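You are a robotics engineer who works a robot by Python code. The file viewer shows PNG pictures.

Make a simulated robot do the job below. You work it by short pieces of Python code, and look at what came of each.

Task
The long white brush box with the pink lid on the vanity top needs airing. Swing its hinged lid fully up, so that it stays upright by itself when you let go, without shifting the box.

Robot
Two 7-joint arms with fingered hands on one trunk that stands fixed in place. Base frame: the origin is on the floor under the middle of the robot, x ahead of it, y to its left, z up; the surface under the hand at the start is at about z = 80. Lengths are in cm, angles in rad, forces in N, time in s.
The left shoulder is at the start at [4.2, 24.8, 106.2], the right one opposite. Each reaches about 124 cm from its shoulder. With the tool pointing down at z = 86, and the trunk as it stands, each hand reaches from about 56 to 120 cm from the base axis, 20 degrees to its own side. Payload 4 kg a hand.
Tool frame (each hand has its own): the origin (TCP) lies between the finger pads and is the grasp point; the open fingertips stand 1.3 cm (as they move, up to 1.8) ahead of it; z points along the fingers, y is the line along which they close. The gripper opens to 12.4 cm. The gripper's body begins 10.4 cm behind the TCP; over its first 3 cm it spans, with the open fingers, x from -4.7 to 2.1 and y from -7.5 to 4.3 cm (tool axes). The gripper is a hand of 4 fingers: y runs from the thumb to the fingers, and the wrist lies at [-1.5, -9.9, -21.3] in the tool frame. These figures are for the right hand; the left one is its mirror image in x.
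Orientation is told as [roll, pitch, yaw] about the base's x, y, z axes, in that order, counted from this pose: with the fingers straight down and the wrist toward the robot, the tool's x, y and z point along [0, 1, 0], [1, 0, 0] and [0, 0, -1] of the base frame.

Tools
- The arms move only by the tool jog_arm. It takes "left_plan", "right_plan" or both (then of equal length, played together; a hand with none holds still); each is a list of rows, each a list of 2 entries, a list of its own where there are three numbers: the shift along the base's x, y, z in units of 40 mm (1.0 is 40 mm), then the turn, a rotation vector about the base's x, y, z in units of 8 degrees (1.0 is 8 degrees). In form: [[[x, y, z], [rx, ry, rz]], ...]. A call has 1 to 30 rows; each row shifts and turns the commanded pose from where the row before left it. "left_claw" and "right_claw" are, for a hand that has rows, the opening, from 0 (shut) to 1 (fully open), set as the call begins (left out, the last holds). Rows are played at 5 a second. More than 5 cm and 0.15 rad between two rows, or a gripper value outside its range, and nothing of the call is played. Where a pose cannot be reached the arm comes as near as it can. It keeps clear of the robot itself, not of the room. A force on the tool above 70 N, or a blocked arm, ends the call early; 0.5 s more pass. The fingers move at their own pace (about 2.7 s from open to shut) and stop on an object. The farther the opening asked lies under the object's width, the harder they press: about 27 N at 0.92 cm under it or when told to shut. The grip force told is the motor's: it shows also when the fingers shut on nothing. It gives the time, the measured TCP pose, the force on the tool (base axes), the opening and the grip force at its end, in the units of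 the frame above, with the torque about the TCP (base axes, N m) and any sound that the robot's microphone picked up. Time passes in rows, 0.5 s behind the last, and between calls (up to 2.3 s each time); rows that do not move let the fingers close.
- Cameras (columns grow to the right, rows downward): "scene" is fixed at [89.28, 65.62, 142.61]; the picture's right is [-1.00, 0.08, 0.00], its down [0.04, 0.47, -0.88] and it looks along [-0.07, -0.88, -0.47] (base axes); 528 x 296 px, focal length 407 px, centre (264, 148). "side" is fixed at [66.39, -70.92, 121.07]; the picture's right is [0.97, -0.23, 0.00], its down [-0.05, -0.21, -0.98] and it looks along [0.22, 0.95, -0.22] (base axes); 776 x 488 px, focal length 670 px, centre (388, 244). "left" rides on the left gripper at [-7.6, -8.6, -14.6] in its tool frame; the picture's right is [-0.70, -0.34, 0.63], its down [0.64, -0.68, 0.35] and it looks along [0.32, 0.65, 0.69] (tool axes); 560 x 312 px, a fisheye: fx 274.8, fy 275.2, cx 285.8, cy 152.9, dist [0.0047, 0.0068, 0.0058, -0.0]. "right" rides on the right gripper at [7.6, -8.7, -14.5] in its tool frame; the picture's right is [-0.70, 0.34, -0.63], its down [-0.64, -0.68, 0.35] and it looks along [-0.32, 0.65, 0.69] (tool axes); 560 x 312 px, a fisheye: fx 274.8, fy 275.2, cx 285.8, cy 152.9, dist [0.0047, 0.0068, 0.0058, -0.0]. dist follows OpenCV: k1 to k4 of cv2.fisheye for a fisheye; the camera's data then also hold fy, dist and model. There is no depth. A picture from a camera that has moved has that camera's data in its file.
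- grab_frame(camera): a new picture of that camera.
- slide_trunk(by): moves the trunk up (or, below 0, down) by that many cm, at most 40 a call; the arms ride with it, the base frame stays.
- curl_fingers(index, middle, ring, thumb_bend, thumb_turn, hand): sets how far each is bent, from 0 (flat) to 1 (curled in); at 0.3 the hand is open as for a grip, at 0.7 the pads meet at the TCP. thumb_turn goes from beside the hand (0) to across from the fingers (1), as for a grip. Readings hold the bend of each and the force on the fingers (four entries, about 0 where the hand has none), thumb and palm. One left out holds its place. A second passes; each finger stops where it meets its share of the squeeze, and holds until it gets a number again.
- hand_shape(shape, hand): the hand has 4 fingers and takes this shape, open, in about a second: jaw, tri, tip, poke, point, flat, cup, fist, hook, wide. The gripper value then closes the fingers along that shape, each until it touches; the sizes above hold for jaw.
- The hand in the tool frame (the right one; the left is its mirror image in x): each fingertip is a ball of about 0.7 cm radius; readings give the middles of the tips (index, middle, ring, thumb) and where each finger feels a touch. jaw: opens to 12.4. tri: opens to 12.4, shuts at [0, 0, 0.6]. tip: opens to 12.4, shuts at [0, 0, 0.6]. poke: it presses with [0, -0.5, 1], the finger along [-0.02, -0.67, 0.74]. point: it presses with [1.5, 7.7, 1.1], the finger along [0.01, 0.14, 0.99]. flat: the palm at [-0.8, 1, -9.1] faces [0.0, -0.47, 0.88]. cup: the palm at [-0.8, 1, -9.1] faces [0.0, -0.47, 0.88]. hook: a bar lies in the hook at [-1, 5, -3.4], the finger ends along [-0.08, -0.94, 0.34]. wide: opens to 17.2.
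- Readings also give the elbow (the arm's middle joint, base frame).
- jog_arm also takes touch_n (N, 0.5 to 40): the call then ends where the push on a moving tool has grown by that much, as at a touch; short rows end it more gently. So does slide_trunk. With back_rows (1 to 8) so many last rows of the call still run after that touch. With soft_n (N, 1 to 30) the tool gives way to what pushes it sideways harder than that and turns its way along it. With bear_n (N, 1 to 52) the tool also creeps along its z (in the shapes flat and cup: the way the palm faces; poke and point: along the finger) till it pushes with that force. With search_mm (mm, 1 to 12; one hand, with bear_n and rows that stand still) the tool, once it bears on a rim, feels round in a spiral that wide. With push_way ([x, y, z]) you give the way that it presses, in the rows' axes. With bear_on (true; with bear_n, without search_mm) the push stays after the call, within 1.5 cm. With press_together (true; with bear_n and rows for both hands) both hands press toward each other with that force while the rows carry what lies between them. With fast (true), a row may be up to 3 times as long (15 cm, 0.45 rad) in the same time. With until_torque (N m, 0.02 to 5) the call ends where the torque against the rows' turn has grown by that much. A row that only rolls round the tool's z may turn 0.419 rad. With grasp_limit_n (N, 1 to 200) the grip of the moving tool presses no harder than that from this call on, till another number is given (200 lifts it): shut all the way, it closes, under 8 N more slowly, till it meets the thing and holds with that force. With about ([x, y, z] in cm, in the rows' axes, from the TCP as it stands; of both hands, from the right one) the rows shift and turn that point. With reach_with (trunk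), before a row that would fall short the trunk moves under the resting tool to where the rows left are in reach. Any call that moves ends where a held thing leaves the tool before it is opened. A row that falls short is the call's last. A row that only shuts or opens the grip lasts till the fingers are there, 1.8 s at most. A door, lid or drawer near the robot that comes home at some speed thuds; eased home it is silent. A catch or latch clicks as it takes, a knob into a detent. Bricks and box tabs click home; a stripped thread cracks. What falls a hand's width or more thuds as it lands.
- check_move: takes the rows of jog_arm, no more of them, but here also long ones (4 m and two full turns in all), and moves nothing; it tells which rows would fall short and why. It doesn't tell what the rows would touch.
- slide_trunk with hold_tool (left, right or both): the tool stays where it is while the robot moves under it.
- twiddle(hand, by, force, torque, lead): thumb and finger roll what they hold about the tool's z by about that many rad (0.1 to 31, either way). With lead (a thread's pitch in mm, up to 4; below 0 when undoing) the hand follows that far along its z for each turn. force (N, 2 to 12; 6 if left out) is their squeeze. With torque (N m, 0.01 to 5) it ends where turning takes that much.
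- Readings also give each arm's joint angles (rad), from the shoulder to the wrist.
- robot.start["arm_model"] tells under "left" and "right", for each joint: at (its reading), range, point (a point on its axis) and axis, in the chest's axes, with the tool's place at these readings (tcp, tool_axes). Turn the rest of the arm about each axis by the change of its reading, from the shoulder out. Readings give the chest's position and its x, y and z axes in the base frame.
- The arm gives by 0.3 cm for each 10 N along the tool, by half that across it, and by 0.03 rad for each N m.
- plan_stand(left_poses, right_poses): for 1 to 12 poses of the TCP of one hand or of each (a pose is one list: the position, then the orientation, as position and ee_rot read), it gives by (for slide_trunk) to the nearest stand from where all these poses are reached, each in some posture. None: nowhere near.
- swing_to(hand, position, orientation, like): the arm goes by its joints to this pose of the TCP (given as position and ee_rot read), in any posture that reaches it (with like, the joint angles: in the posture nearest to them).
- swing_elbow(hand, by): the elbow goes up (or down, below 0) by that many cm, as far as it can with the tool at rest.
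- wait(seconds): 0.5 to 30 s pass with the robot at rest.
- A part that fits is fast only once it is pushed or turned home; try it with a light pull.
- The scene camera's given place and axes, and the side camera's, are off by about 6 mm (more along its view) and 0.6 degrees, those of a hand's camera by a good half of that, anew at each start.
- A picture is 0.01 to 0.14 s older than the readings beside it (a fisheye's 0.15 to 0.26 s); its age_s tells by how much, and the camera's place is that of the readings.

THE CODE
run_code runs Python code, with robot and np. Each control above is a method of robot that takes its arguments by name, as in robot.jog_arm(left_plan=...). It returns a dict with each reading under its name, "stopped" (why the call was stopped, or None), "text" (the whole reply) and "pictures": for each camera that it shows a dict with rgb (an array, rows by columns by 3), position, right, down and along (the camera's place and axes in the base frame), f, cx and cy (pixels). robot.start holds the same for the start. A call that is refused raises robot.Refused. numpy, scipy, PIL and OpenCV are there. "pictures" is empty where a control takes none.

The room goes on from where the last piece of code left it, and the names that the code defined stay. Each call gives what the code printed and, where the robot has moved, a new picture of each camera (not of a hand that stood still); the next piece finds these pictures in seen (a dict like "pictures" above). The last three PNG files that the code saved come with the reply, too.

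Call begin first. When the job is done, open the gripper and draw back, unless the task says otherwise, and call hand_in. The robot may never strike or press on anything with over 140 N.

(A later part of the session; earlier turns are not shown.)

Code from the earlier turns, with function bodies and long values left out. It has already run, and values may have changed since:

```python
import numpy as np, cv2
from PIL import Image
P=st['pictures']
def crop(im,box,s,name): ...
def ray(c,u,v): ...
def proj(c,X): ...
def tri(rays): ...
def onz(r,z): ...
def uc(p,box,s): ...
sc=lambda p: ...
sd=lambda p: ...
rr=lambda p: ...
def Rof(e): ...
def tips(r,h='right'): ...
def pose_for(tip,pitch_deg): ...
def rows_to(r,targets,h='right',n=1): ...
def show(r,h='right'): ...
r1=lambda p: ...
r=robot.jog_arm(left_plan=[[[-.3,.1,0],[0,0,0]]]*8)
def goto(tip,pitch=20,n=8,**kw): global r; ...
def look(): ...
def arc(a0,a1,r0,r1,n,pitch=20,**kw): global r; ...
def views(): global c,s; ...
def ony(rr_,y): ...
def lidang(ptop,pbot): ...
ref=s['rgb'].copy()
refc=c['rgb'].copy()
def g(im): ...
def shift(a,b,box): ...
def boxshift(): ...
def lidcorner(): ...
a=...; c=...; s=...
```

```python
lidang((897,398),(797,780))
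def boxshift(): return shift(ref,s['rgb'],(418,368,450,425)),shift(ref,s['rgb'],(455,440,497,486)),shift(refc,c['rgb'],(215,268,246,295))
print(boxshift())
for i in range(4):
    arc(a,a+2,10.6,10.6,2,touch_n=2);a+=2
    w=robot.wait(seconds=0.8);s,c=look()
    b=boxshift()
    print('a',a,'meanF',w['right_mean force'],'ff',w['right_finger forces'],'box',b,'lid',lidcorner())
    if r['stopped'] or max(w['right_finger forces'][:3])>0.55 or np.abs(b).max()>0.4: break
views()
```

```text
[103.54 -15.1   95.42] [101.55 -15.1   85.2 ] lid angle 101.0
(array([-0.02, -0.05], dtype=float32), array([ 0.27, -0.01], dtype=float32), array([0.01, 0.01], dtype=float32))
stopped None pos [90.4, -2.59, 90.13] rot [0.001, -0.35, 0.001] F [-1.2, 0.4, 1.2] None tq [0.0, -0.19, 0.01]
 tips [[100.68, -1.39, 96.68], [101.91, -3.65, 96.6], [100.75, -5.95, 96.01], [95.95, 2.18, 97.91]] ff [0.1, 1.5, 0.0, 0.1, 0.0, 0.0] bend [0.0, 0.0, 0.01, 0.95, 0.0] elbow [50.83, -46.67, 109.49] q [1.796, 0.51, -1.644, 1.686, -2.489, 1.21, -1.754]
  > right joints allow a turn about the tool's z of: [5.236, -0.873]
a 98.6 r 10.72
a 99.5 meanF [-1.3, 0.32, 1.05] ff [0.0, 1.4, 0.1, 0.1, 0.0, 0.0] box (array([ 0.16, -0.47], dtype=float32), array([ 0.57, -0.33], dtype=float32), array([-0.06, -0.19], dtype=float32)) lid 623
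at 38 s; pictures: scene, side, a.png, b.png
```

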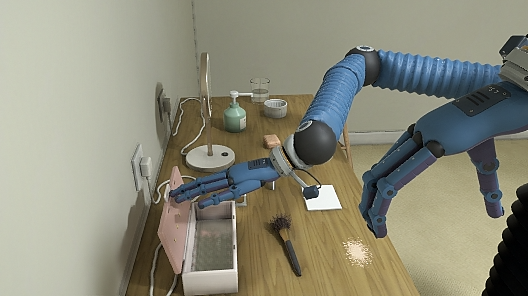

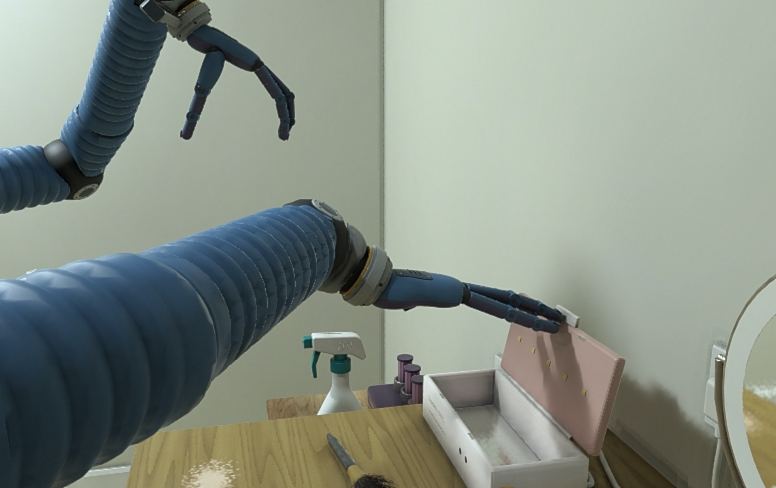

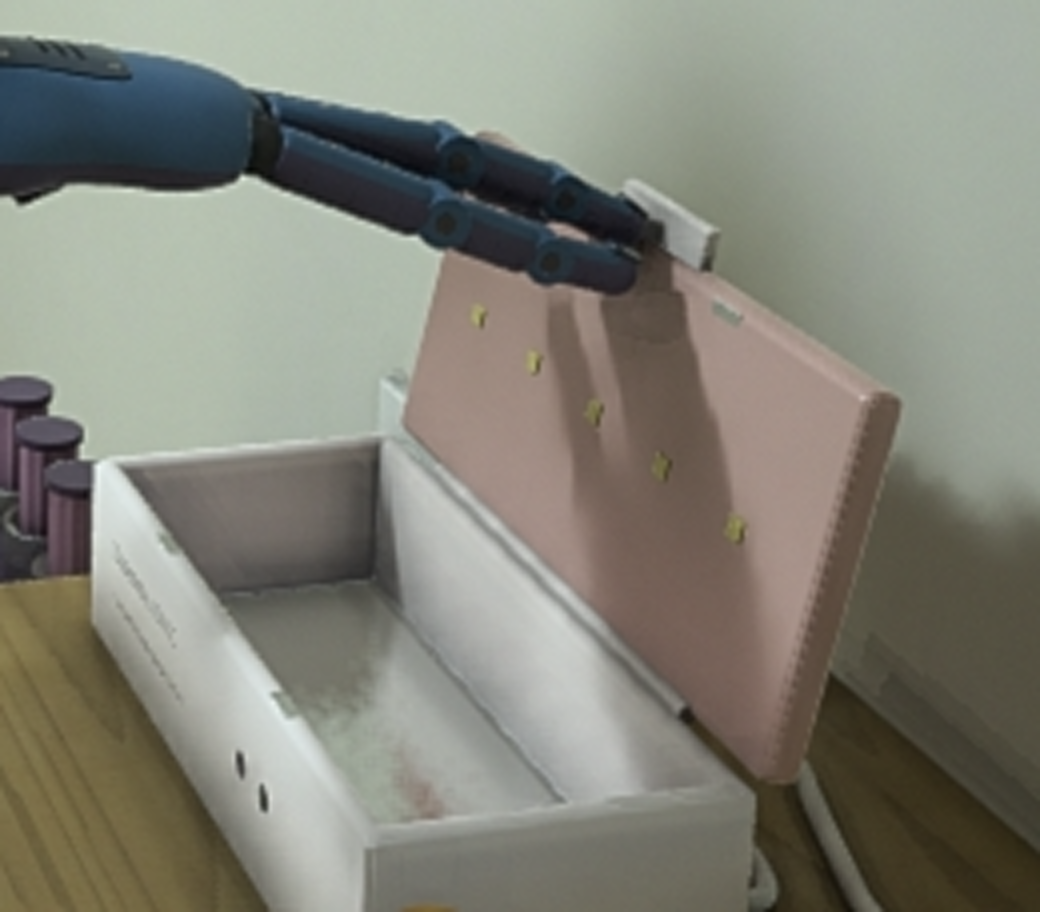

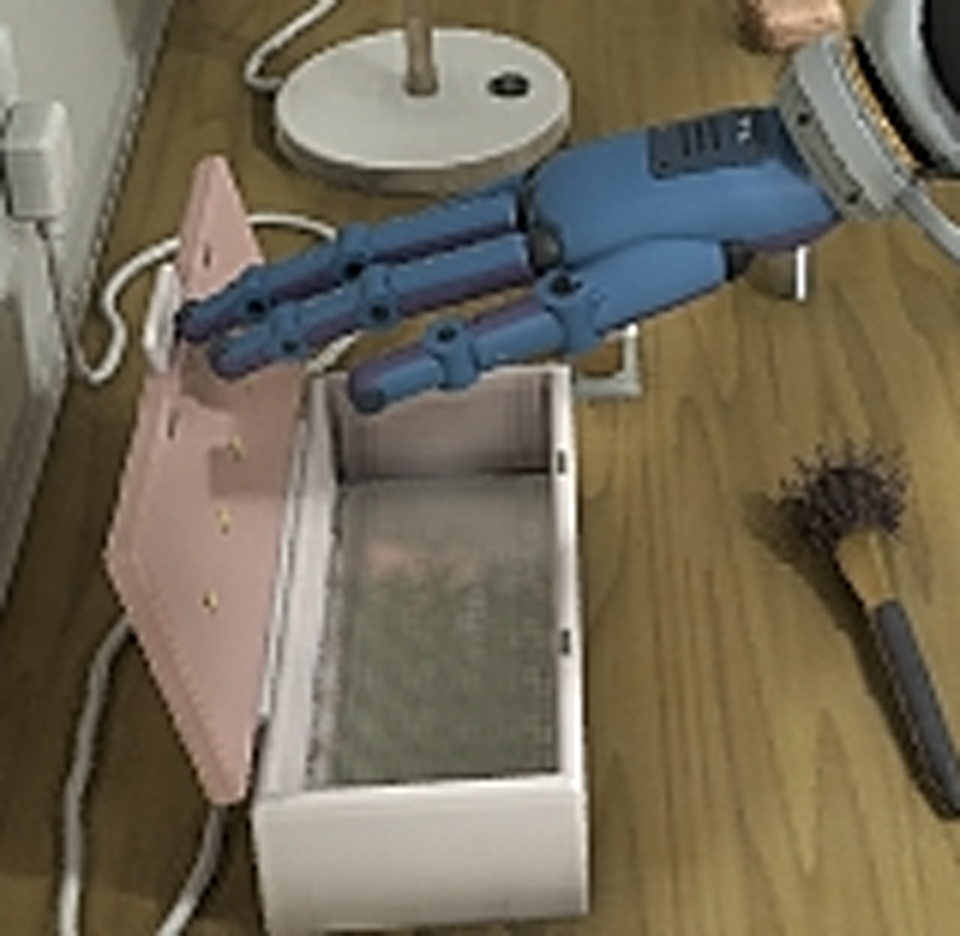

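```python
r=robot.jog_arm(right_plan=[[[-.04,0,.015],[0,0,0]]]*5+[[[-.15,0,.05],[0,0,0]]]*6)
show(r)
w=robot.wait(seconds=3)
views();print(boxshift(),lidcorner(),w['right_finger forces'])
```

```text
stopped None pos [86.14, -2.54, 91.58] rot [0.002, -0.347, 0.002] F [0.2, 0.4, 0.0] None tq [0.0, -0.04, 0.01]
 tips [[96.43, -1.33, 98.1], [97.65, -3.6, 97.92], [96.52, -5.89, 97.43], [91.71, 2.23, 99.35]] ff [0.1, 0.0, 0.1, 0.1, 0.0, 0.0] bend [0.0, 0.0, 0.01, 0.95, 0.0] elbow [50.41, -48.8, 109.96] q [1.815, 0.546, -1.634, 1.799, -2.478, 1.281, -1.719]
  > right joints allow a turn about the tool's z of: [5.061, -1.047]
(array([0.05, 0.06], dtype=float32), array([0.31, 0.01], dtype=float32), array([-0.04, -0.01], dtype=float32)) 622 [0.0, 0.1, 0.1, 0.1, 0.0, 0.0]
at 44 s; pictures: scene, right, side, a.png, b.png
```

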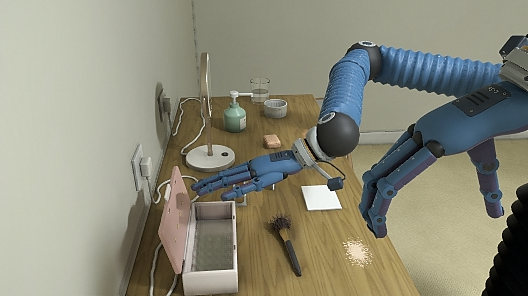

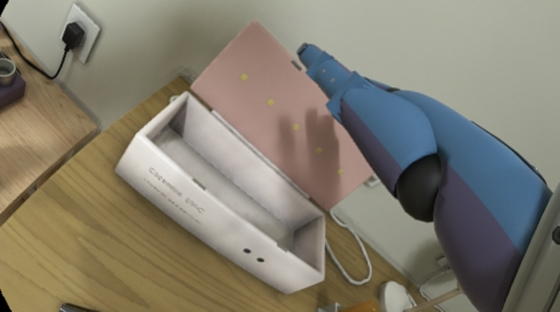

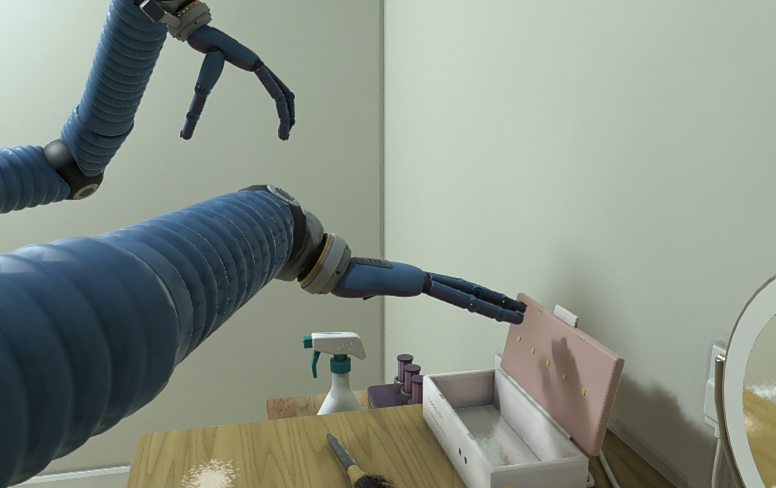

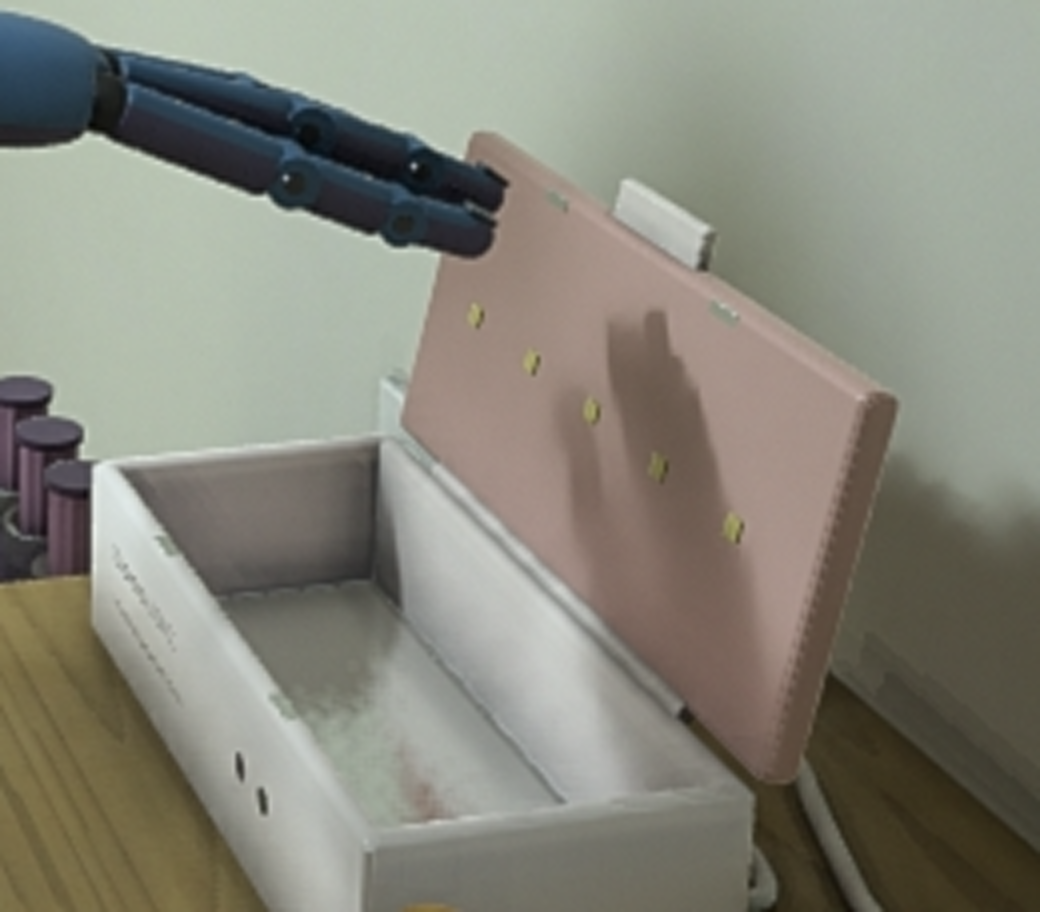

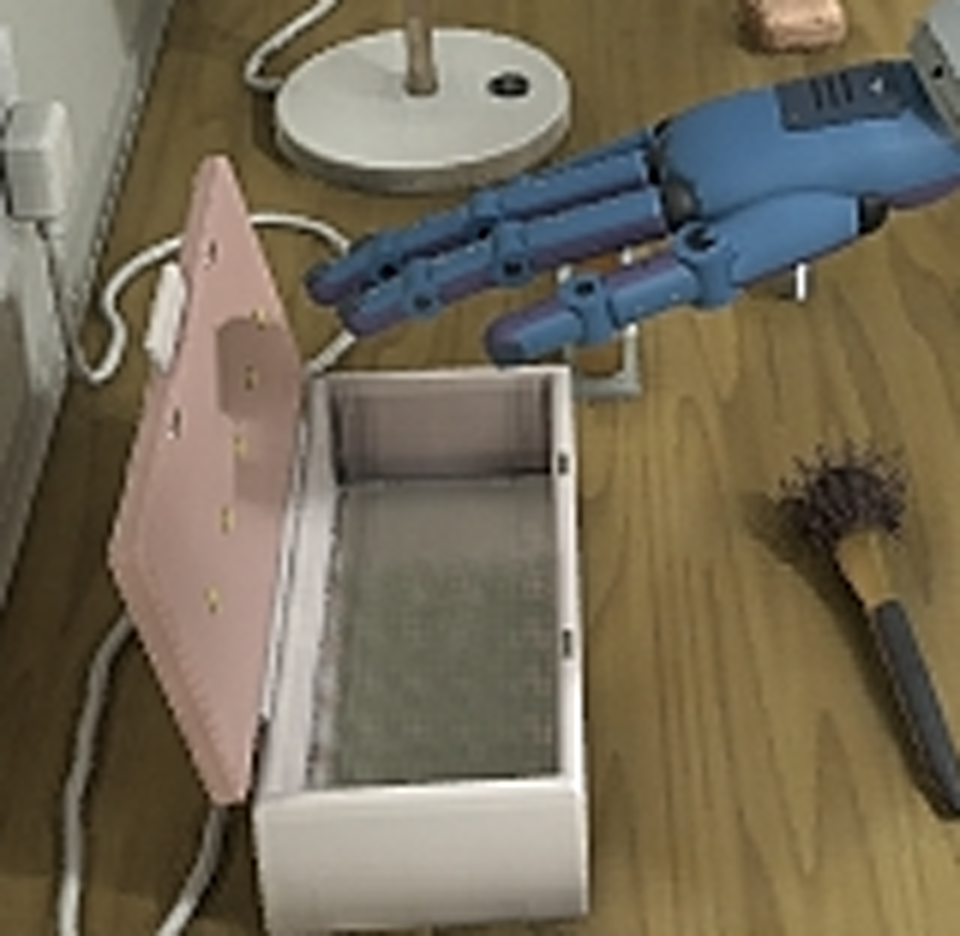

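```python
r=robot.jog_arm(right_plan=rows_to(r,[[74,-12,104,0,-0.2,0],[70.9,-24,112,0,0,0]],n=10))
show(r)
r=robot.hand_shape(shape='jaw',hand='right')
r=robot.wait(seconds=8);show(r);print(r['right_finger_gap'],r['left_finger_gap'])
views();print(boxshift(),lidcorner())
print('vs start',shift(P['scene']['rgb'],c['rgb'],(180,276,246,296)))
Image.fromarray(cv2.resize(np.vstack([P['scene']['rgb'],c['rgb']]),None,fx=2,fy=2,interpolation=cv2.INTER_CUBIC)).save('b.png')
```

```text
stopped None pos [70.69, -24.06, 111.82] rot [-0.009, 0.0, 0.001] F [-0.5, 0.4, 0.5] None tq [-0.02, 0.0, 0.01]
 tips [[82.59, -22.83, 114.44], [83.67, -25.11, 113.88], [82.43, -27.4, 113.83], [78.58, -19.23, 117.18]] ff [0.0, 0.1, 0.0, 0.0, 0.0, 0.0] bend [0.0, 0.0, 0.01, 0.95, 0.0] elbow [36.39, -64.13, 118.11] q [2.054, 0.925, -1.428, 1.946, -1.787, 1.543, -2.135]
  > right joints allow a turn about the tool's z of: [5.411, -0.698]
stopped None pos [70.68, -24.06, 111.82] rot [-0.009, 0.0, 0.001] F [0.7, -0.1, 0.6] [-0.07, 0.01, -0.01] tq [0.01, 0.01, -0.01]
 tips [[77.64, -23.21, 111.31], [77.58, -24.97, 111.39], [77.68, -26.46, 111.81], [63.77, -24.03, 111.69]] ff [0.0, 0.1, 0.1, 0.0, 0.0, 0.1] bend [0.3, 0.3, 0.3, 0.3, 0.98] elbow [36.39, -64.13, 118.11] q [2.054, 0.925, -1.428, 1.946, -1.787, 1.543, -2.135]
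12.37 12.37
(array([0.11, 0.  ], dtype=float32), array([0.61, 0.62], dtype=float32), array([ 0.06, -0.07], dtype=float32)) 622
vs start [-0.03  0.42]
at 57 s; pictures: scene, right, side, a.png, b.png
```

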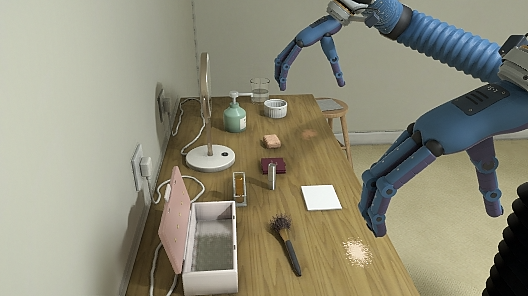

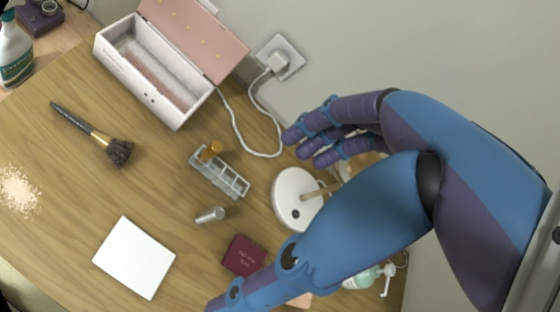

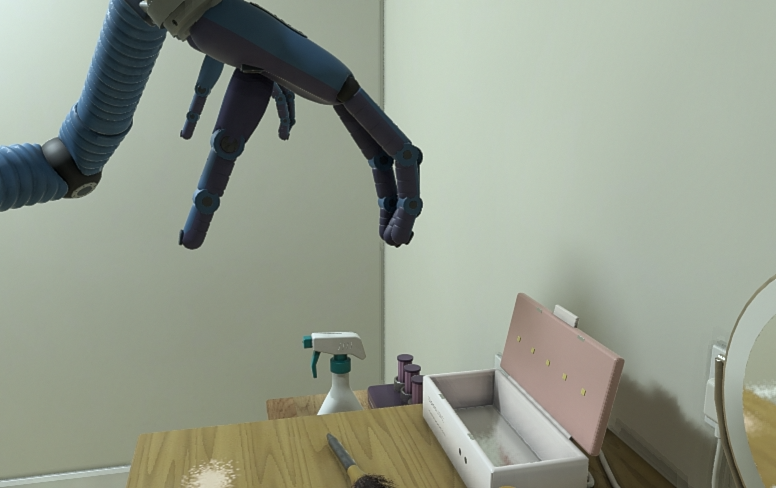

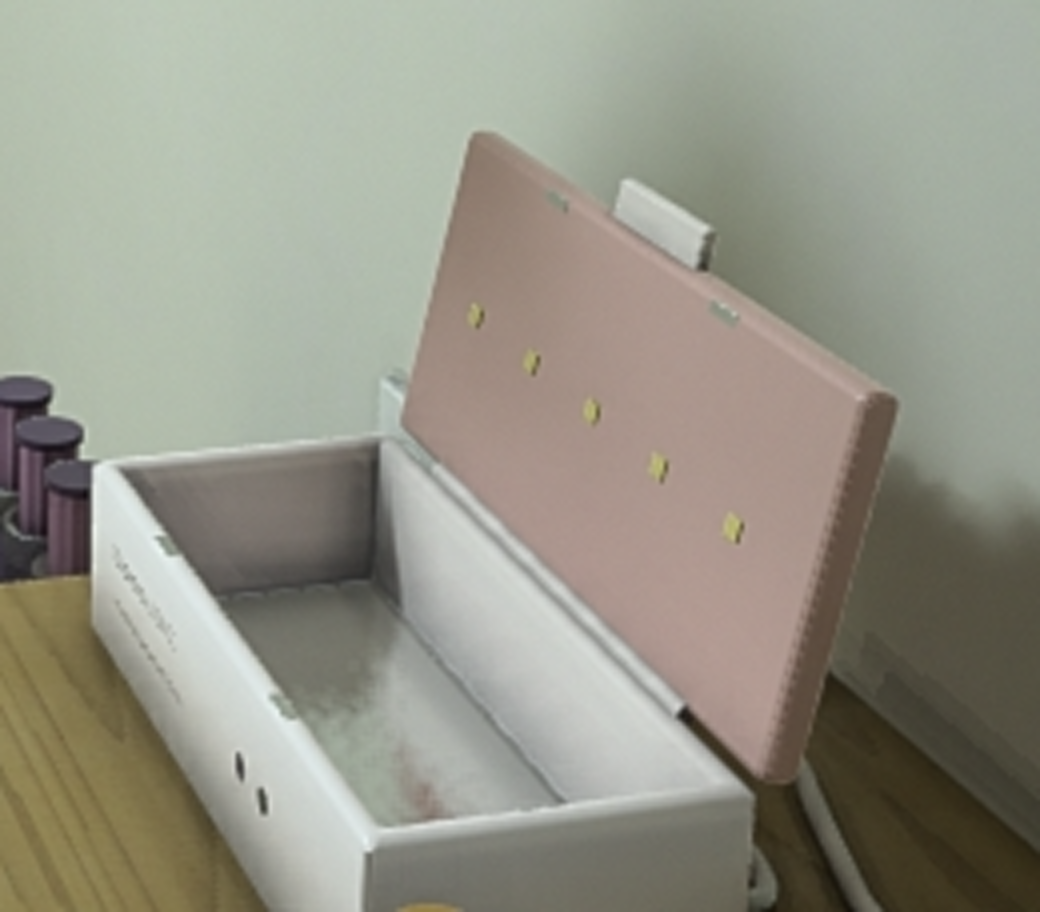

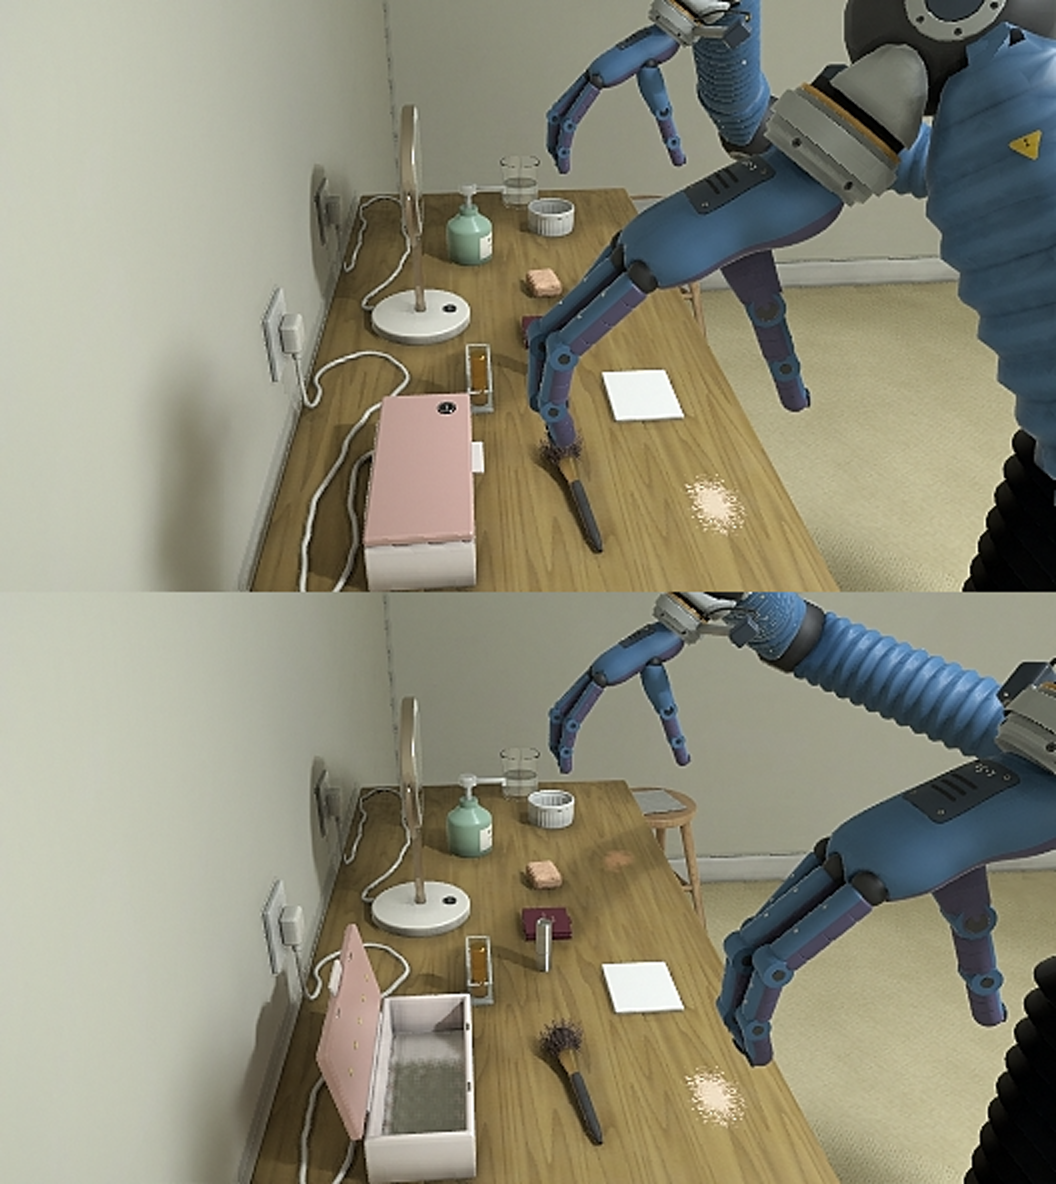

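Request:
hand_in()

```text
Handed in.
```

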